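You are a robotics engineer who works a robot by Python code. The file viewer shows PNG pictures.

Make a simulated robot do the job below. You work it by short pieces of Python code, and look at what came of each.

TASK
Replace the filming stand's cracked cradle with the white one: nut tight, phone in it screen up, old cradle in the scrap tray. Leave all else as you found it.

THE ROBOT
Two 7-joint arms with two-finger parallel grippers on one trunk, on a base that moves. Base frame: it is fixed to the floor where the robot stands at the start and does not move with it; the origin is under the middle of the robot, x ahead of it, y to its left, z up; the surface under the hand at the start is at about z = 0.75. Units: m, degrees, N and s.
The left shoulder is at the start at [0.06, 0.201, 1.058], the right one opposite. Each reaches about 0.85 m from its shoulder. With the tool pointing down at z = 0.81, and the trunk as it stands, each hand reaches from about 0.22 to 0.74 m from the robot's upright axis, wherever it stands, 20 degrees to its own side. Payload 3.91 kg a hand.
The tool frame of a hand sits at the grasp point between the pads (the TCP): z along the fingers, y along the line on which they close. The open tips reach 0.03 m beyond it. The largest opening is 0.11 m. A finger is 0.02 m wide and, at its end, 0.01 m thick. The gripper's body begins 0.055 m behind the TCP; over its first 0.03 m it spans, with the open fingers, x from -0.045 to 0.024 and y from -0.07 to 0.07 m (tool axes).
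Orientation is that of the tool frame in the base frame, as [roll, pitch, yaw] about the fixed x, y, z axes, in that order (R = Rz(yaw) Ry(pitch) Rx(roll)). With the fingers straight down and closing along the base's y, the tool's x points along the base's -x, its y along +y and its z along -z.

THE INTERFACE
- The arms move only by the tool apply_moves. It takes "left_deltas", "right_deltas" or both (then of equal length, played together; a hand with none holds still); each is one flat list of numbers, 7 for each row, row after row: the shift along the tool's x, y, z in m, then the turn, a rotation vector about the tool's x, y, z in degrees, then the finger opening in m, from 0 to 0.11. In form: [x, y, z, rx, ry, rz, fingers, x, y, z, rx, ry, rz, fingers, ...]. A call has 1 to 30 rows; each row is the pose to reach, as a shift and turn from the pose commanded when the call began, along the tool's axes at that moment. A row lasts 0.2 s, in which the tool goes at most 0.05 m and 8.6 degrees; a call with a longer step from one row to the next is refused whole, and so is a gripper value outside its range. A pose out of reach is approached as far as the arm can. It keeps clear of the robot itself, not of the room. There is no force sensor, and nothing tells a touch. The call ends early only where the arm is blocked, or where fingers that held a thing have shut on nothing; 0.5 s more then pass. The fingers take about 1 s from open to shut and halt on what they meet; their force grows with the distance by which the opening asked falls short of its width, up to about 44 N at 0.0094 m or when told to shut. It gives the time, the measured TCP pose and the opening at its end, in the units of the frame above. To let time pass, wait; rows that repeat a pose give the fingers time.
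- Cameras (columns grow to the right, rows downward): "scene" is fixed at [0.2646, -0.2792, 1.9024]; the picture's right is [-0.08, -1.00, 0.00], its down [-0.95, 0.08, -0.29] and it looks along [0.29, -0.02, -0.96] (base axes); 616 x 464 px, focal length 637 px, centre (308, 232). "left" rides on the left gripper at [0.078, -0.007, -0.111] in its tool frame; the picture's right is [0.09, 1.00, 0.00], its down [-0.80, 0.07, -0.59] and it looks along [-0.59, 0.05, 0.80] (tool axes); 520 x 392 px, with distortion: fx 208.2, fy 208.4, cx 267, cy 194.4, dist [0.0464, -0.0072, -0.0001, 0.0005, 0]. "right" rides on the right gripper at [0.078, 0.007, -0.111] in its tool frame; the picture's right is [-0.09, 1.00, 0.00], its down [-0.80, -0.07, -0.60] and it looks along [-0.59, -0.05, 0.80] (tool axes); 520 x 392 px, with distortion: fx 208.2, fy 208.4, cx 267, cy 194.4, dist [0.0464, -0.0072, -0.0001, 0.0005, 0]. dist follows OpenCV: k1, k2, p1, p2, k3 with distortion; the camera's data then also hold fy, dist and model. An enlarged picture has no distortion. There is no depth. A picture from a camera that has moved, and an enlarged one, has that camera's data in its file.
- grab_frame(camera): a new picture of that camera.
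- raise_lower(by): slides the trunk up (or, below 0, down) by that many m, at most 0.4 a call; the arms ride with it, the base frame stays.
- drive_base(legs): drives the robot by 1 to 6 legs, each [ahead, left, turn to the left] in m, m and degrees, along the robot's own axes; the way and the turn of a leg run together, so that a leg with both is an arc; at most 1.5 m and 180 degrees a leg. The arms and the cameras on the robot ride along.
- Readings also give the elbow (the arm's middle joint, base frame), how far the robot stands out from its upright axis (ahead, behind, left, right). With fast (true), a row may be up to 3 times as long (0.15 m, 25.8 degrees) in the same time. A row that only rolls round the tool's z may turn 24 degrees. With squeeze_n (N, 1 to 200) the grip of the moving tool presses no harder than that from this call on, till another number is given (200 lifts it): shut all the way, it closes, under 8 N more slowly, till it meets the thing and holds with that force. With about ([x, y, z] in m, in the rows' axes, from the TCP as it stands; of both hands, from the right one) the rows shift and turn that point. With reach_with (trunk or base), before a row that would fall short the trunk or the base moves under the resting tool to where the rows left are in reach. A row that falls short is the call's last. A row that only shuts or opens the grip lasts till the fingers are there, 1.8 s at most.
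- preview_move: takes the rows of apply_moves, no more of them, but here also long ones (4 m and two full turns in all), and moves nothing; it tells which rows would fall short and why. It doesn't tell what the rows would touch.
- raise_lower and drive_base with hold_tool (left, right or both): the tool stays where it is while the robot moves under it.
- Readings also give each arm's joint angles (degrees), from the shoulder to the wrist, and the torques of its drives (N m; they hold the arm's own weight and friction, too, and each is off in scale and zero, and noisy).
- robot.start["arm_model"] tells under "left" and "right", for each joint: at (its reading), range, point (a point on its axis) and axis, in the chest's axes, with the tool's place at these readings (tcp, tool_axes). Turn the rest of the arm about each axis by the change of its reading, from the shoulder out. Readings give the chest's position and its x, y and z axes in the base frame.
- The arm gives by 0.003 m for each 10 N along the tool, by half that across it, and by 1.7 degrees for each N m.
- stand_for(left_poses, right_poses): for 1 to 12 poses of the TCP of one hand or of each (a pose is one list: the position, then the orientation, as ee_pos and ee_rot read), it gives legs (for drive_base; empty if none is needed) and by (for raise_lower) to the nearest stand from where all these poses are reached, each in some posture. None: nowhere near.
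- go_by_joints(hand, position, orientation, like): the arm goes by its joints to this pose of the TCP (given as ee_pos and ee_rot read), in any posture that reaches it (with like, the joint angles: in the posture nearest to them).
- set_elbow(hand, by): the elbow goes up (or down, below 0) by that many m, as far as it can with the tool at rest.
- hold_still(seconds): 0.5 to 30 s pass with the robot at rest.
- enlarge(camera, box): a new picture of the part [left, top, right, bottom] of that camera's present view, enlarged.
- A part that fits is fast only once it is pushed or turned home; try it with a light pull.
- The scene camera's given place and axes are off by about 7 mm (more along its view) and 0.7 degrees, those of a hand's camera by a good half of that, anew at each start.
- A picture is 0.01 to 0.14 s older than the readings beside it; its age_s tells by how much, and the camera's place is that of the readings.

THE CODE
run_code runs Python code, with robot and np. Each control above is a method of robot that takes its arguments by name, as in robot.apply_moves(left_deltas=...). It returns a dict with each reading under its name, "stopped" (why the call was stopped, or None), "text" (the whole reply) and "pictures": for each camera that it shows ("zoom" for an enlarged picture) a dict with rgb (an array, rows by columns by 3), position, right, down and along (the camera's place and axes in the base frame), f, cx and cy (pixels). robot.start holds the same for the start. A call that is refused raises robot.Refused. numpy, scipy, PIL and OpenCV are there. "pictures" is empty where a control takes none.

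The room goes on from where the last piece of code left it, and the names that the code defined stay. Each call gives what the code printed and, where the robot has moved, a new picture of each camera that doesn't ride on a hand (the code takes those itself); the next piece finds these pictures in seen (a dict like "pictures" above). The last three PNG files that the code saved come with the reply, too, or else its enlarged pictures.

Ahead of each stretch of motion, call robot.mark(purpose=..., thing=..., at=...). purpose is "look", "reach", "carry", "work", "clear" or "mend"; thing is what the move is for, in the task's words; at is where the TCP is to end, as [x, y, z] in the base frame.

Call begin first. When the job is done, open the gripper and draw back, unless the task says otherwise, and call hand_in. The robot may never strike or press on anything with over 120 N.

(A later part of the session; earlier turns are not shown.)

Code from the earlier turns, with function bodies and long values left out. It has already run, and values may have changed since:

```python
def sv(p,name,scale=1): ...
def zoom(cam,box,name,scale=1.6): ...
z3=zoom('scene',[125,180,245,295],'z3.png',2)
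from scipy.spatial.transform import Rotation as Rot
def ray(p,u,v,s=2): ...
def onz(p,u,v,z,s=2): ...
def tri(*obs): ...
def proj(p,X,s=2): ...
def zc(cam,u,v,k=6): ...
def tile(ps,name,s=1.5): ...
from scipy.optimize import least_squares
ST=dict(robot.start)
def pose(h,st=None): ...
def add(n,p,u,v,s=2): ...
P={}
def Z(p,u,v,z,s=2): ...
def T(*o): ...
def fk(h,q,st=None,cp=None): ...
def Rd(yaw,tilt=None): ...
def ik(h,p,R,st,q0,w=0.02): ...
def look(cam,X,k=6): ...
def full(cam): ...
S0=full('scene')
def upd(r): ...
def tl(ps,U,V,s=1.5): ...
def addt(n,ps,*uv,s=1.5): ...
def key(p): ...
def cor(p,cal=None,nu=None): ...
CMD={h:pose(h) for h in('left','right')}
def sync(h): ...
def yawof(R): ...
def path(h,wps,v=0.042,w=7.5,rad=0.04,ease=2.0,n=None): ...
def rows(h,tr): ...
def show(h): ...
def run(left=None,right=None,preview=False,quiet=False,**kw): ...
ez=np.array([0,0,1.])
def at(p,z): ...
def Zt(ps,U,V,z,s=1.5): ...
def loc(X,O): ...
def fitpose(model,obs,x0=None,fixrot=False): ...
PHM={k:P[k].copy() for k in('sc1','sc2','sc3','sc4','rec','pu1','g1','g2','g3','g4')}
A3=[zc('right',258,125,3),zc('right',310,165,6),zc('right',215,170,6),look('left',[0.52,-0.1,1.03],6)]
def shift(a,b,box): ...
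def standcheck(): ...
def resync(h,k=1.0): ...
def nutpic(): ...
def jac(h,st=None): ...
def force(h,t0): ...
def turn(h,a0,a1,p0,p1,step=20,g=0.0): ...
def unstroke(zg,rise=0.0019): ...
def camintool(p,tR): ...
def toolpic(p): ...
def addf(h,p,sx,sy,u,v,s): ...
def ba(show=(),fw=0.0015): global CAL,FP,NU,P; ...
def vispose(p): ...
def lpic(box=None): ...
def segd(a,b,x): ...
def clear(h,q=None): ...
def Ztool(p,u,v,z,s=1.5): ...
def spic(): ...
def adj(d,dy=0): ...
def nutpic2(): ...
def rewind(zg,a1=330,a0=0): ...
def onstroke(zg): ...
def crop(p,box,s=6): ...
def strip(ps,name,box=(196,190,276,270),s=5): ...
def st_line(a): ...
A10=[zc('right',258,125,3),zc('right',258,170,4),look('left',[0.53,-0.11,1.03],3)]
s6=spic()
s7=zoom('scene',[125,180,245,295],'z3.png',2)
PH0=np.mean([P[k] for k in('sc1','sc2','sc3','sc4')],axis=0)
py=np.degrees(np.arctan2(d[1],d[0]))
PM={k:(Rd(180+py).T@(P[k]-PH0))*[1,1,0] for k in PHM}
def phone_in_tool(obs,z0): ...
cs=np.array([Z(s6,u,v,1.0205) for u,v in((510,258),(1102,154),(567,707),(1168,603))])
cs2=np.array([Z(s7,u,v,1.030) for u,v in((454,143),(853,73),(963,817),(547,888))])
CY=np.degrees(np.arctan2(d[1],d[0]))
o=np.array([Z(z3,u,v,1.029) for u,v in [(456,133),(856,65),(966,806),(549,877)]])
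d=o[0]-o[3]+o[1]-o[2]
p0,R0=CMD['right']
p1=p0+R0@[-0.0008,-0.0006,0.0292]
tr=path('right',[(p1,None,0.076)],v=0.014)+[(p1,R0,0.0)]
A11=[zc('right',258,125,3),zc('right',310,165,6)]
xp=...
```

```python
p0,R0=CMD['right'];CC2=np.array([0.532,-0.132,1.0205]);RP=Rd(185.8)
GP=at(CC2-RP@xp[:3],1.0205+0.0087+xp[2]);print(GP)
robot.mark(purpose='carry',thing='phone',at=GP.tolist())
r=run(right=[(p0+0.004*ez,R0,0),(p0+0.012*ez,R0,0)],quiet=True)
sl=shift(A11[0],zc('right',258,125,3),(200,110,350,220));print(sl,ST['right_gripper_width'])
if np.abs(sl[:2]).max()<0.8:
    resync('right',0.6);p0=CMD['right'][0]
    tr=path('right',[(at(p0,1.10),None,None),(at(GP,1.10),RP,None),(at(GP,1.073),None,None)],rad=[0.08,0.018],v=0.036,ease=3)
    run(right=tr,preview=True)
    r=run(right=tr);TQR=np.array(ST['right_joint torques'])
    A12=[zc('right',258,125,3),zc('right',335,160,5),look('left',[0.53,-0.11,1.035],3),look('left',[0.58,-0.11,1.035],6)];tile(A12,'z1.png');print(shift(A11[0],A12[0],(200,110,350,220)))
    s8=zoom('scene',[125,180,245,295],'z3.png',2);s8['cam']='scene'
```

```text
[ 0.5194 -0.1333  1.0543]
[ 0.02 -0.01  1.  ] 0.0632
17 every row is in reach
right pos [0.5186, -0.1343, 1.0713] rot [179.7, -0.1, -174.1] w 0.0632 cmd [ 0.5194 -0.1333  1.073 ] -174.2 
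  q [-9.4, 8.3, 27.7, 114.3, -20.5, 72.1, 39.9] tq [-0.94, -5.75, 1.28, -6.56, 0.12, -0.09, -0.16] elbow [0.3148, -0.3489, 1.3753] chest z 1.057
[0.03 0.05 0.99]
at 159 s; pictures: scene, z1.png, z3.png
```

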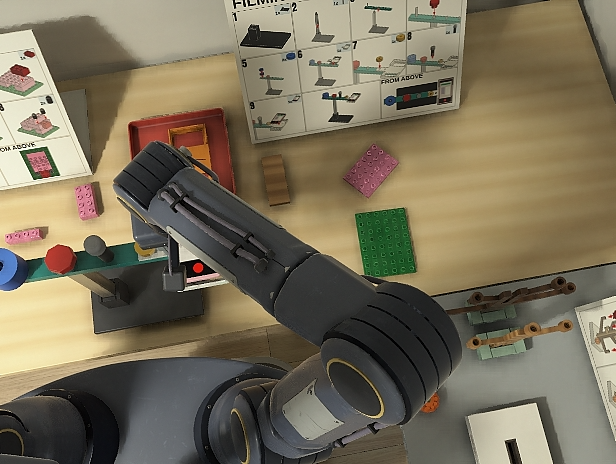

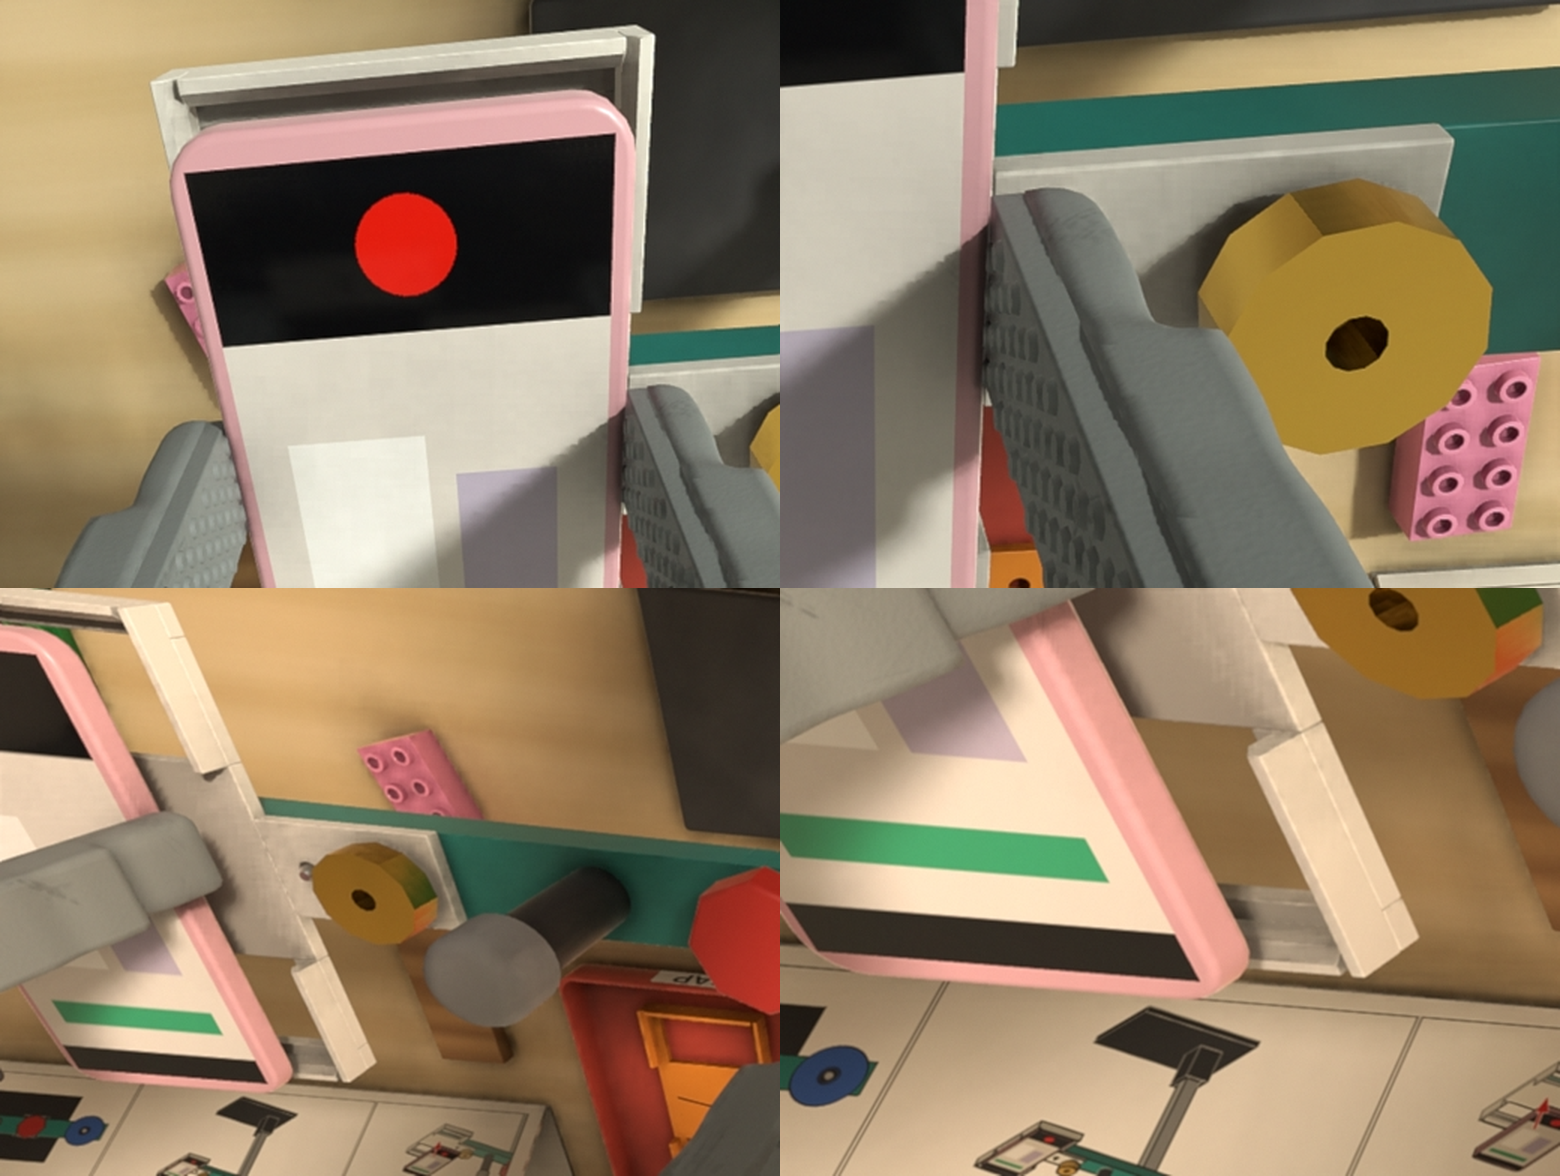

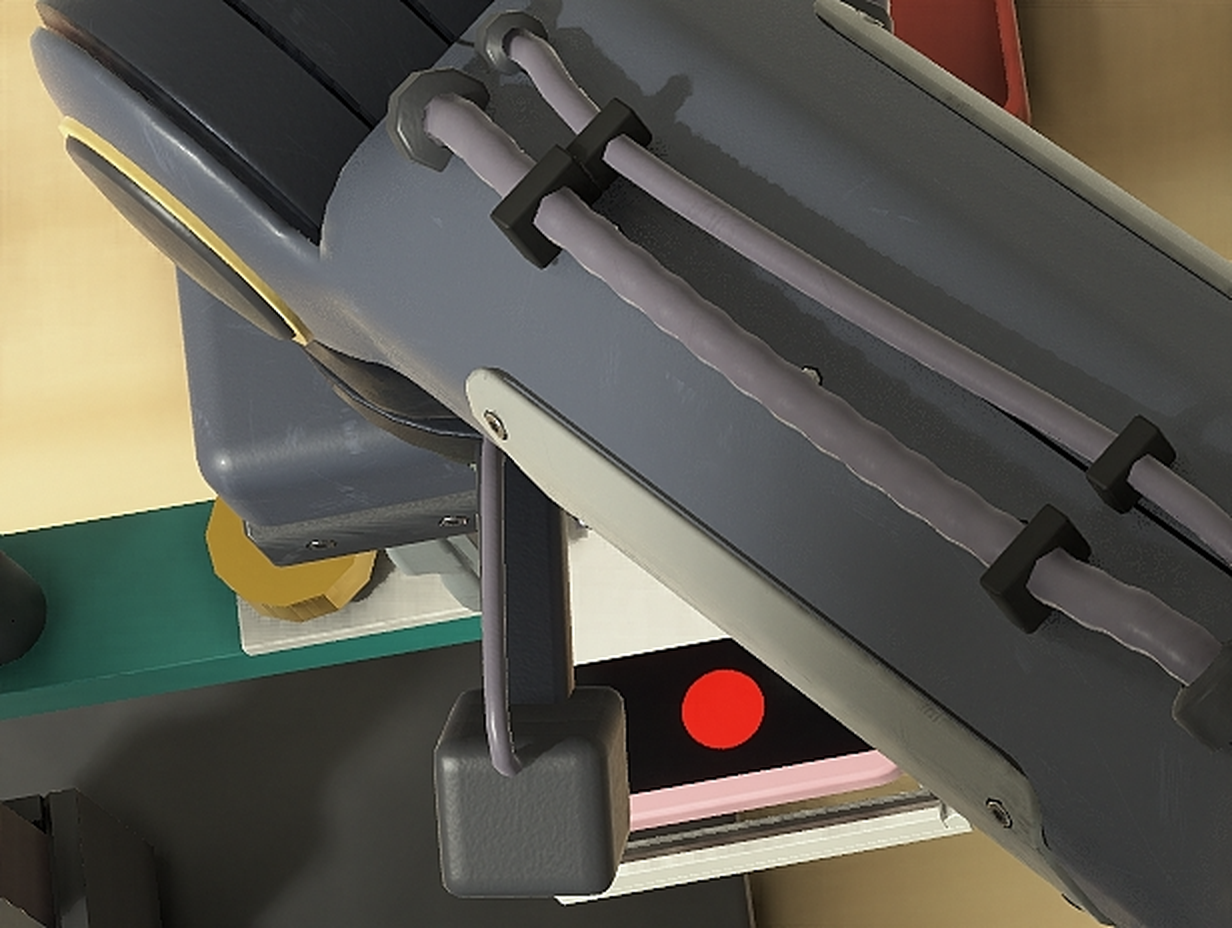

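```python
def cradle_in_tool(p,uvR,uvL,zs):
    for z in zs:
        a=Ztool(p,*uvR,z);b=Ztool(p,*uvL,z);d=b-a
        print(z,'width',round(np.linalg.norm(d),4),'near edge mid',(a+b)/2,'rot',round(np.degrees(np.arctan2(-d[0],d[1])),2),'centre-phone',((a+b)/2-[0.0701,0,0]-xp[:3])[:2])
cradle_in_tool(A3[0],(107,123),(685,66),(0.019,0.020,0.021))
cradle_in_tool(A12[0],(151,82),(654,35),(0.039,0.040,0.041))
for z in(1.0455,1.047): 
    X=Z(s8,723,709,z)-RP@PM['rec'];print(z,X-CC2)
print(Z(z3,742,725,1.0273)-RP@PM['rec']-PH0)
```

```text
0.019 width 0.0716 near edge mid [0.0559 0.0002 0.019 ] rot -0.14 centre-phone [-0.0016  0.0003]
0.02 width 0.0721 near edge mid [0.0557 0.0002 0.02  ] rot -0.14 centre-phone [-0.0017  0.0002]
0.021 width 0.0727 near edge mid [0.0556 0.0001 0.021 ] rot -0.14 centre-phone [-0.0018  0.0002]
0.039 width 0.0703 near edge mid [0.0575 0.0007 0.039 ] rot 0.23 centre-phone [0.0001 0.0007]
0.04 width 0.0708 near edge mid [0.0574 0.0007 0.04  ] rot 0.23 centre-phone [-0.0001  0.0007]
0.041 width 0.0713 near edge mid [0.0573 0.0006 0.041 ] rot 0.23 centre-phone [-0.0002  0.0006]
1.0455 [0.0004 0.0001 0.025 ]
1.047 [ 0.0001 -0.0001  0.0265]
[ 0.0001  0.0001 -0.    ]
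at 159 s; pictures: none, as the robot has not moved
```

```python
p0,R0=CMD['right'];p1=p0+[0,0.0005,-0.0178]
r=run(right=[(p0+(p1-p0)*[a,a,b],R0,0) for a,b in((.6,.14),(1,.36),(1,.58),(1,.76),(1,.9),(1,1))]);force('right',TQR);standcheck()
A13=[zc('right',258,125,3),A3[0],look('left',[0.53,-0.11,1.03],3),look('left',[0.52,-0.1,1.03],6)];tile(A13,'z1.png');print(shift(A11[0],A13[0],(200,110,350,220)))
```

```text
right pos [0.5203, -0.1324, 1.0563] rot [179.8, -0.1, -174.0] w 0.0632 cmd [ 0.5194 -0.1328  1.0552] -174.2 
  q [-9.4, 9.9, 27.2, 116.2, -21.9, 68.9, 41.1] tq [-0.98, -5.4, 1.36, -6.48, 0.04, -0.16, -0.17] elbow [0.3207, -0.3466, 1.3733] chest z 1.057
  hand exerts Fx Fy Fz Mz [ 0.43  0.25 -0.84  0.02]
stand px (0.5-0.6mm each): red [-2.22  0.28  0.88] baseL [-0.02  0.    1.  ] baseR [-0.02 -0.    0.77] lego [ 0. -0.  1.]
[0.05 0.05 0.99]
at 161 s; pictures: scene, z1.png
```

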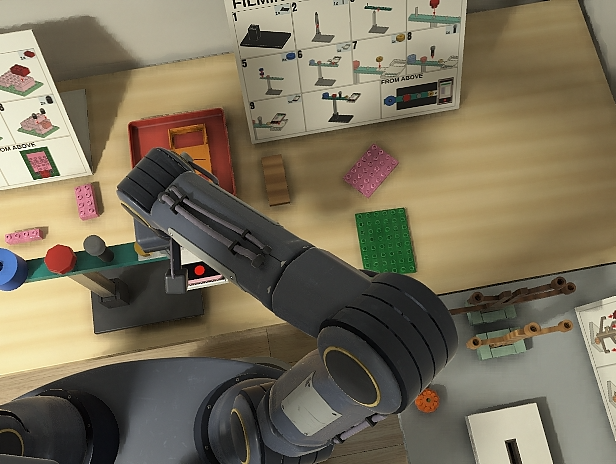

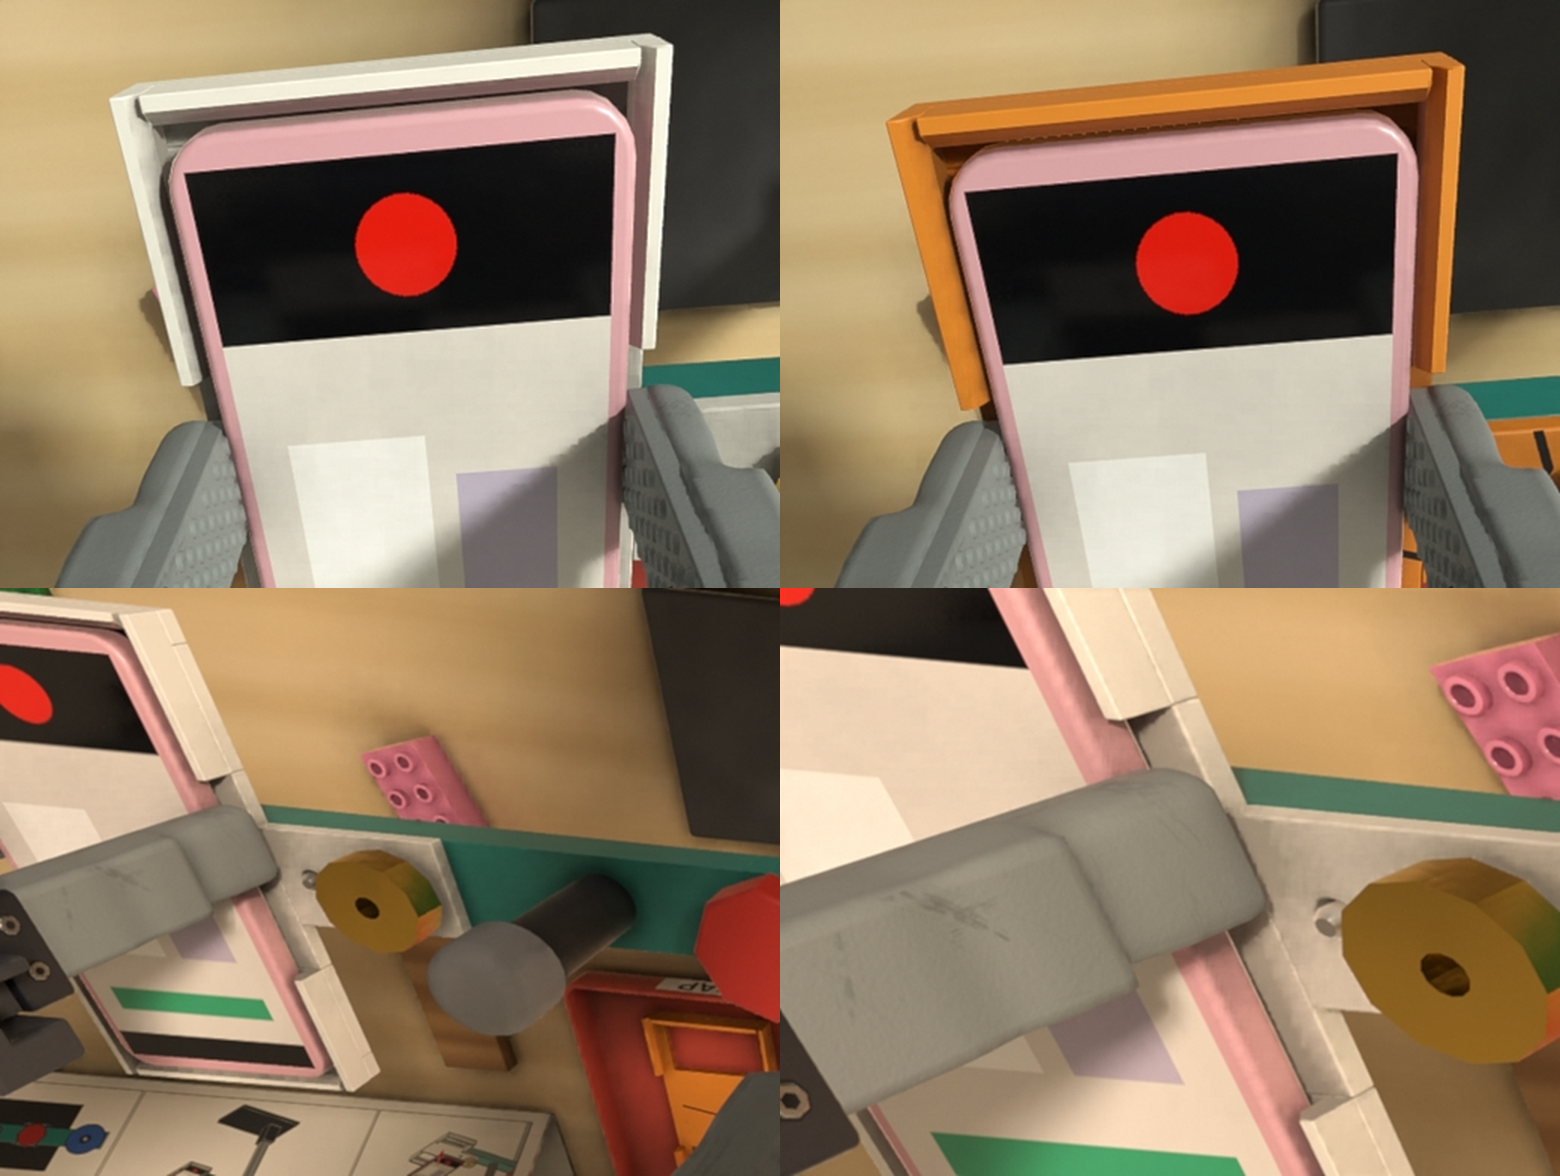

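```python
p0,R0=CMD['right'];p1=p0+[0,-0.0005,-0.0023]
r=run(right=[(p1,R0,0)]);force('right',TQR);standcheck()
a_=zc('right',258,125,3);b_=look('left',[0.52,-0.1,1.03],6)
robot.mark(purpose='clear',thing='phone',at=[0.50,-0.30,1.18])
r=run(right=[(p1,R0,0.075)]);standcheck()
tile([a_,zc('right',258,125,3),b_,look('left',[0.53,-0.11,1.03],3)],'z1.png')
```

```text
right pos [0.5198, -0.1333, 1.0535] rot [179.7, -0.1, -174.0] w 0.0632 cmd [ 0.5194 -0.1333  1.0529] -174.2 
  q [-9.3, 9.9, 27.1, 116.6, -21.9, 68.5, 41.0] tq [-1.22, -5.32, 1.41, -6.02, -0.03, -0.21, -0.11] elbow [0.3207, -0.3466, 1.3733] chest z 1.057
  hand exerts Fx Fy Fz Mz [ 0.39  0.42 -1.78 -0.02]
stand px (0.5-0.6mm each): red [-2.22  0.28  0.88] baseL [-0.02  0.01  1.  ] baseR [-0.02 -0.01  0.78] lego [ 0. -0.  1.]
right pos [0.5196, -0.1329, 1.0531] rot [179.8, -0.1, -174.0] w 0.0752 cmd [ 0.5194 -0.1333  1.0529] -174.2 
  q [-9.3, 10.0, 27.1, 116.6, -22.0, 68.4, 41.1] tq [-1.16, -5.59, 1.37, -5.81, 0.05, -0.08, -0.14] elbow [0.3223, -0.3462, 1.3723] chest z 1.057
stand px (0.5-0.6mm each): red [-0.11  0.02  0.94] baseL [-0.01  0.    1.  ] baseR [-0.02 -0.    0.78] lego [ 0. -0.  1.]
at 162 s; pictures: scene, z1.png
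```

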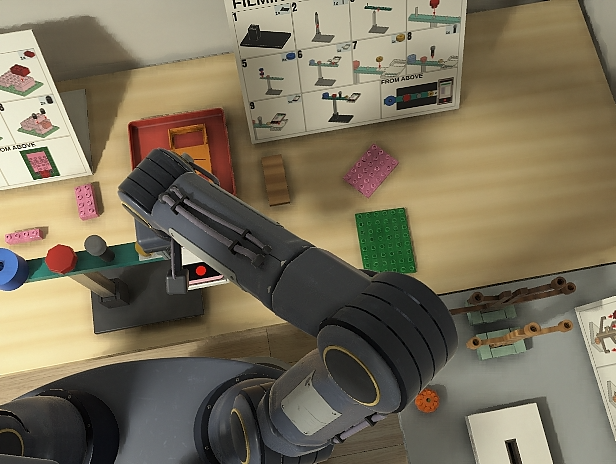

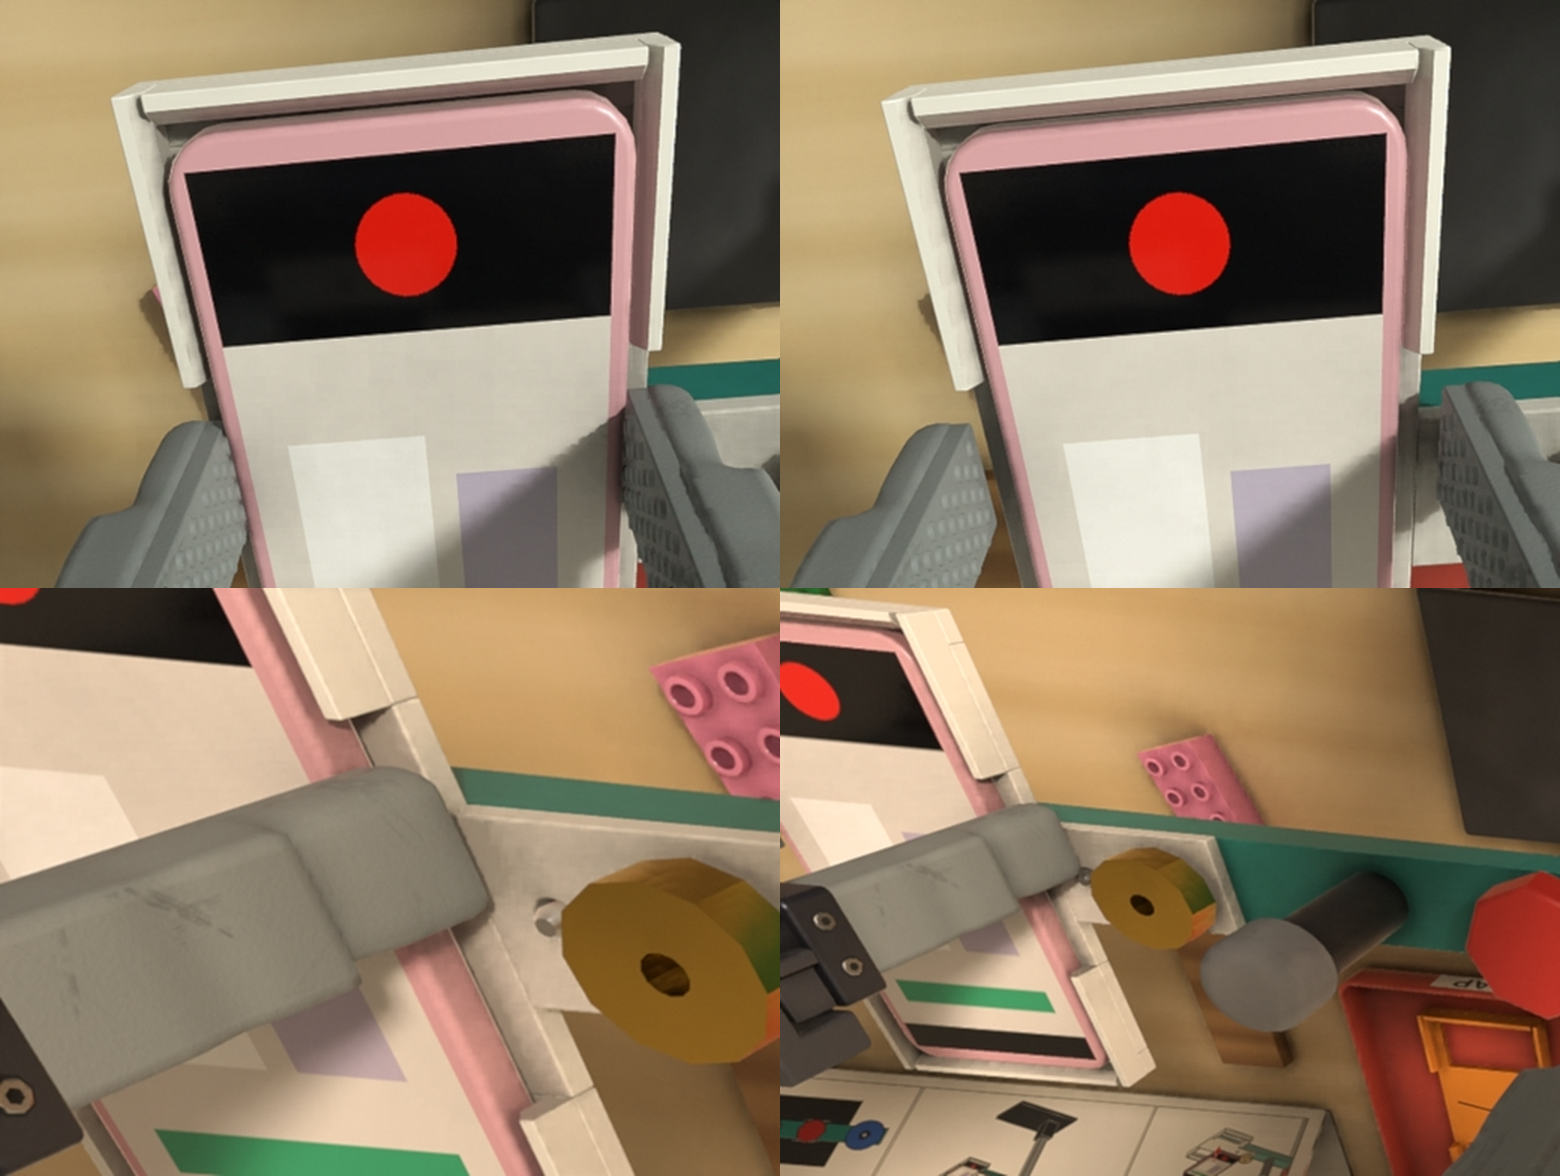

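```python
p0,R0=CMD['right']
robot.mark(purpose='clear',thing='phone',at=[0.50,-0.32,1.19])
r=run(right=path('right',[(at(p0,1.085),None,None),(at(p0,1.14),None,0.09),([0.50,-0.32,1.19],None,0.11)],rad=[0.01,0.04],v=0.038,ease=2.5))
standcheck()
s9=zoom('scene',[125,180,245,295],'z1.png',2)
S1=full('scene');tile([S0,S1],'z2.png',1.5)
tile([look('right',[0.53,-0.1,1.025],4),look('left',[0.53,-0.1,1.025],4),look('scene',[0.77,-0.06,0.76],4),full('left')],'z3.png',1.3)
```

```text
right pos [0.499, -0.3227, 1.191] rot [179.7, 0.1, -174.0] w 0.11 cmd [ 0.5  -0.32  1.19] -174.2 
  q [5.9, -13.0, 12.0, 99.7, -17.1, 94.8, -1.5] tq [-0.18, -2.84, 1.23, -6.38, 0.03, -0.25, -0.13] elbow [0.1894, -0.3462, 1.3658] chest z 1.057
stand px (0.5-0.6mm each): red [-0.11  0.02  0.94] baseL [-0.02  0.    1.  ] baseR [-0.02 -0.01  0.77] lego [ 0. -0.  1.]
at 165 s; pictures: scene, z1.png, z2.png, z3.png
```

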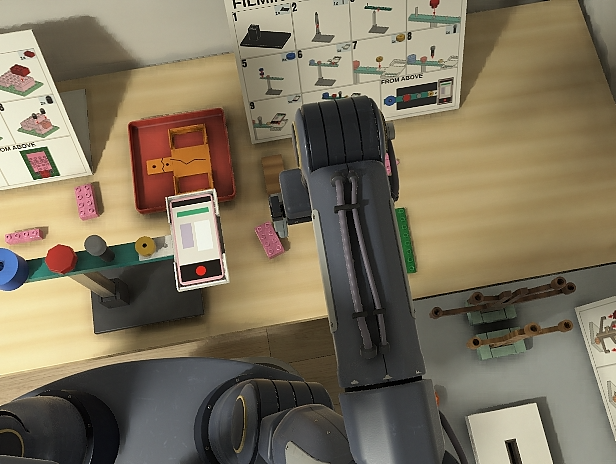

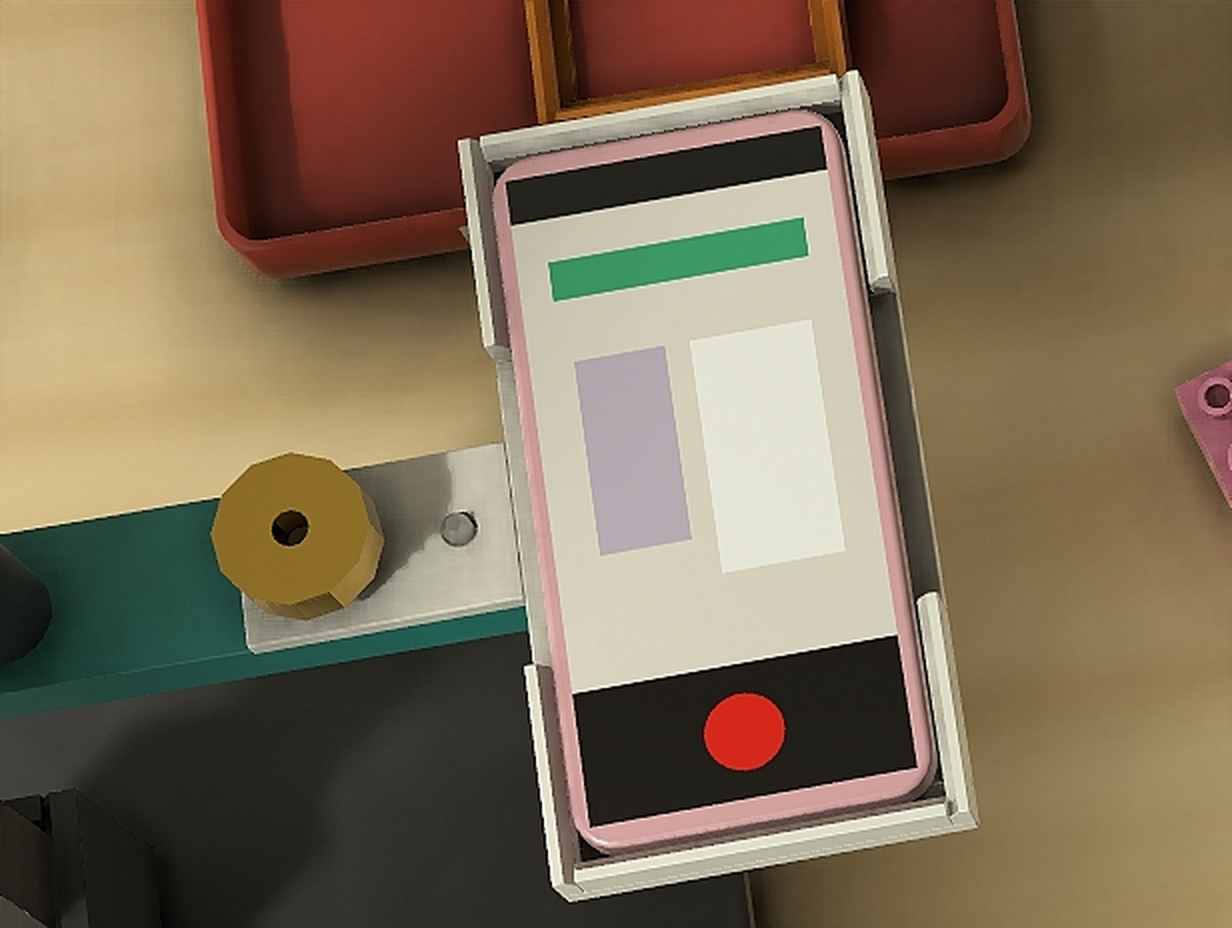

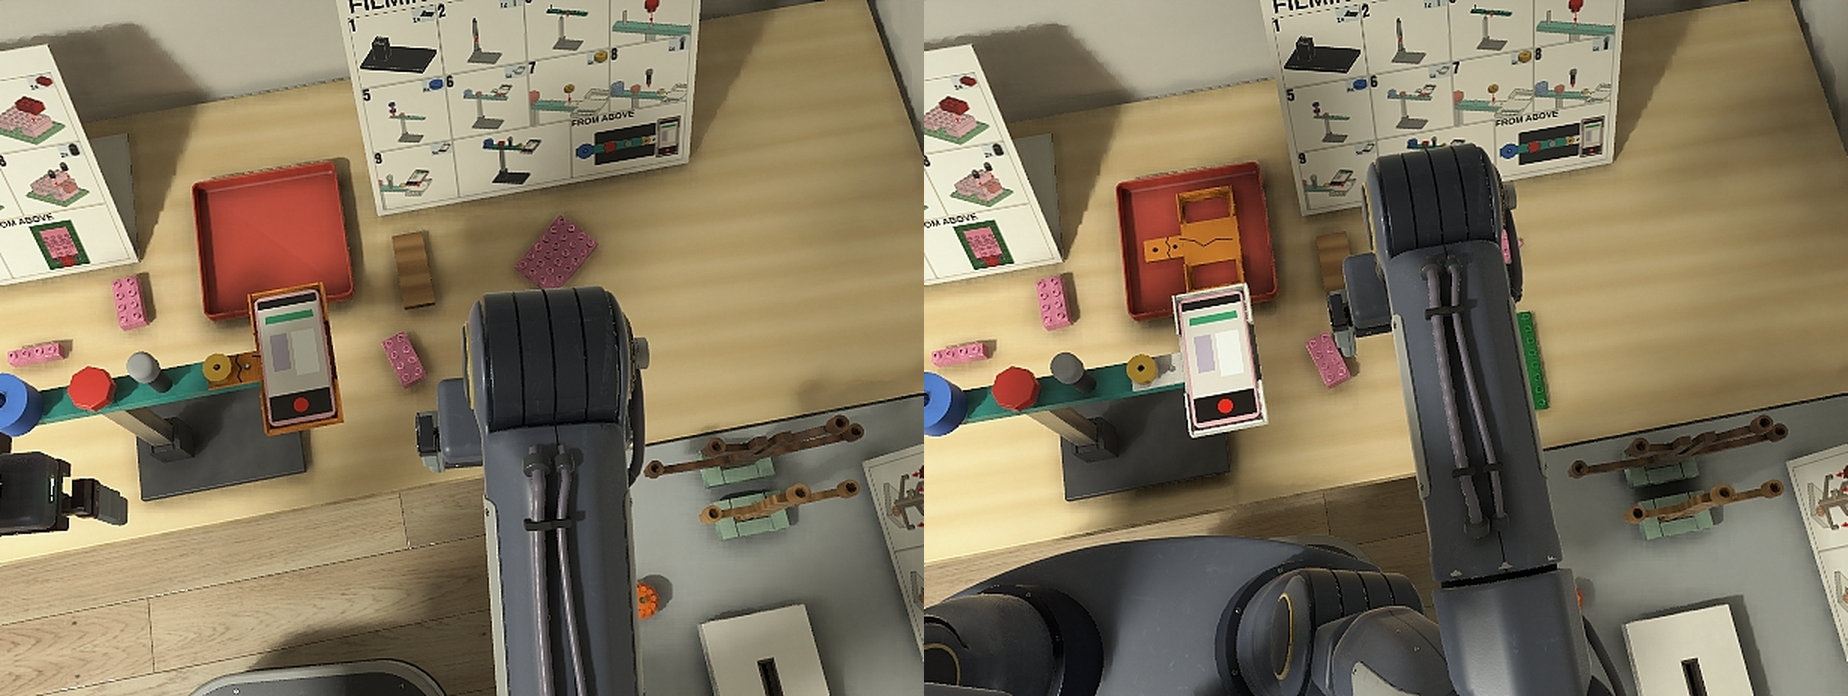

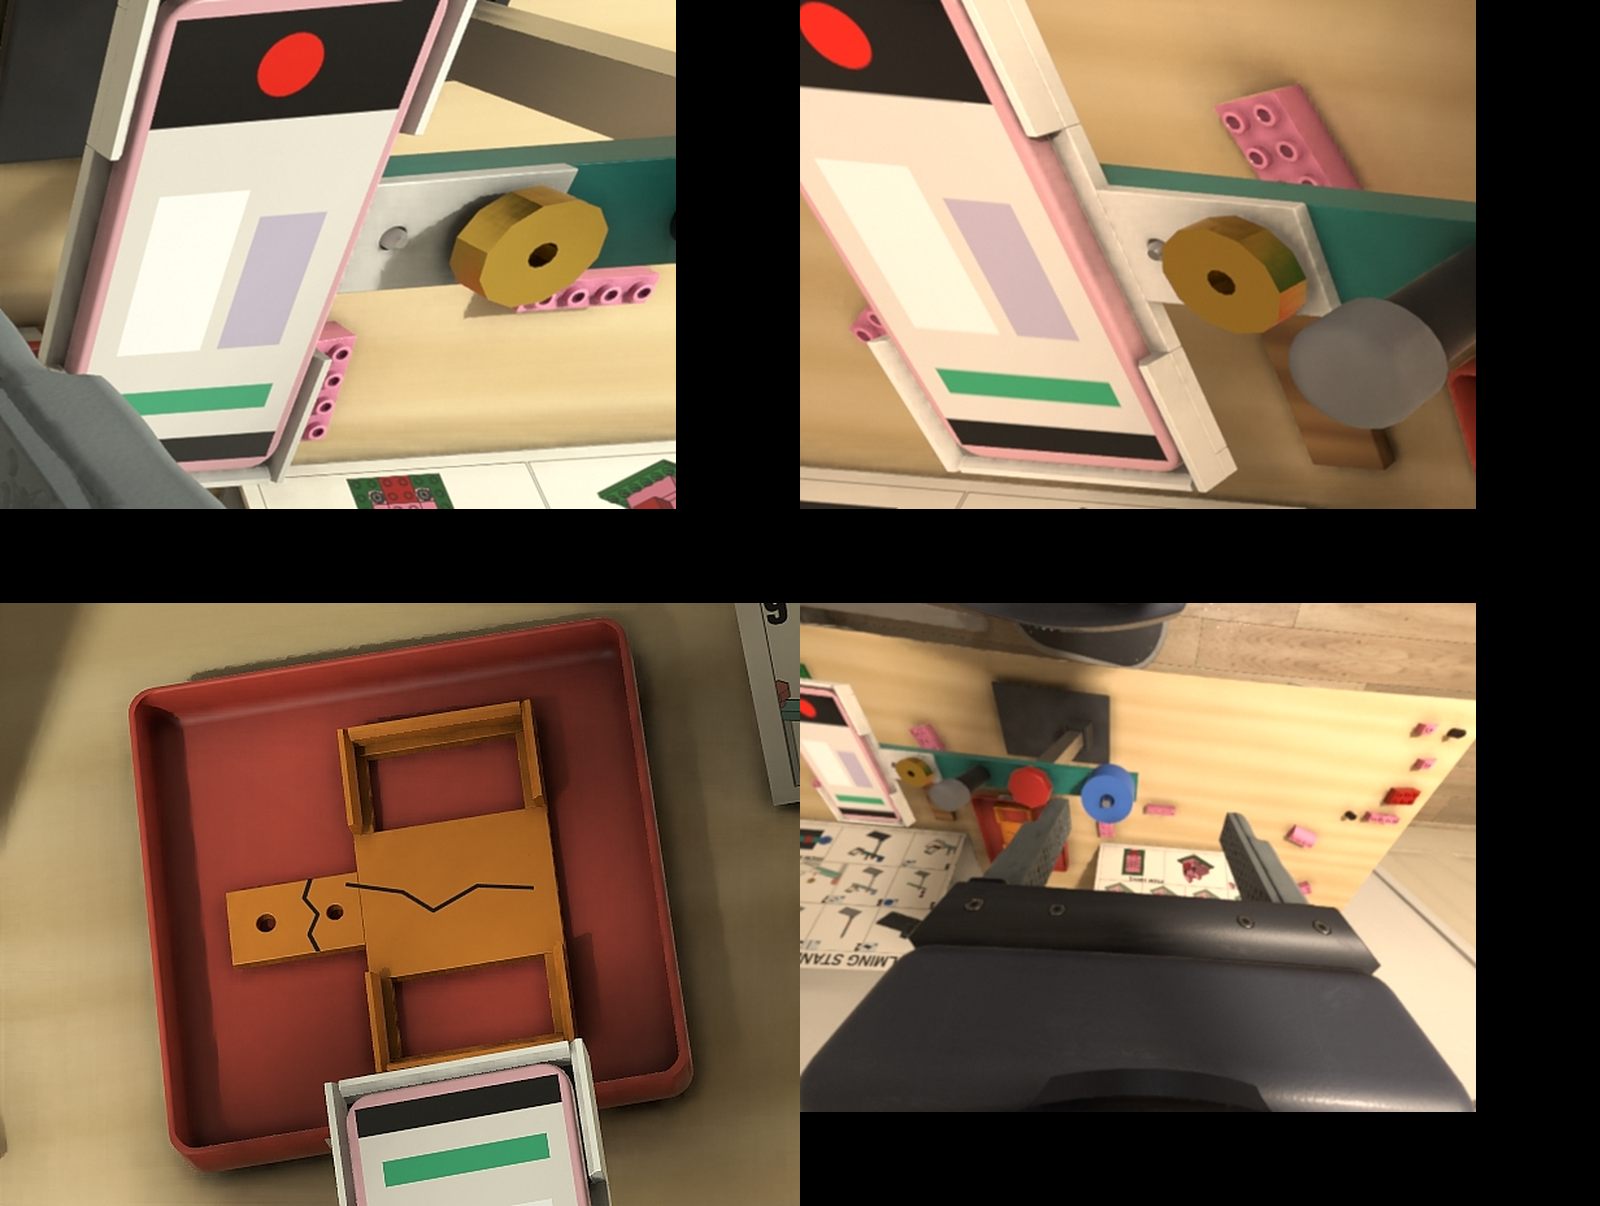

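Request:
hand_in()

```text
Handed in.
```

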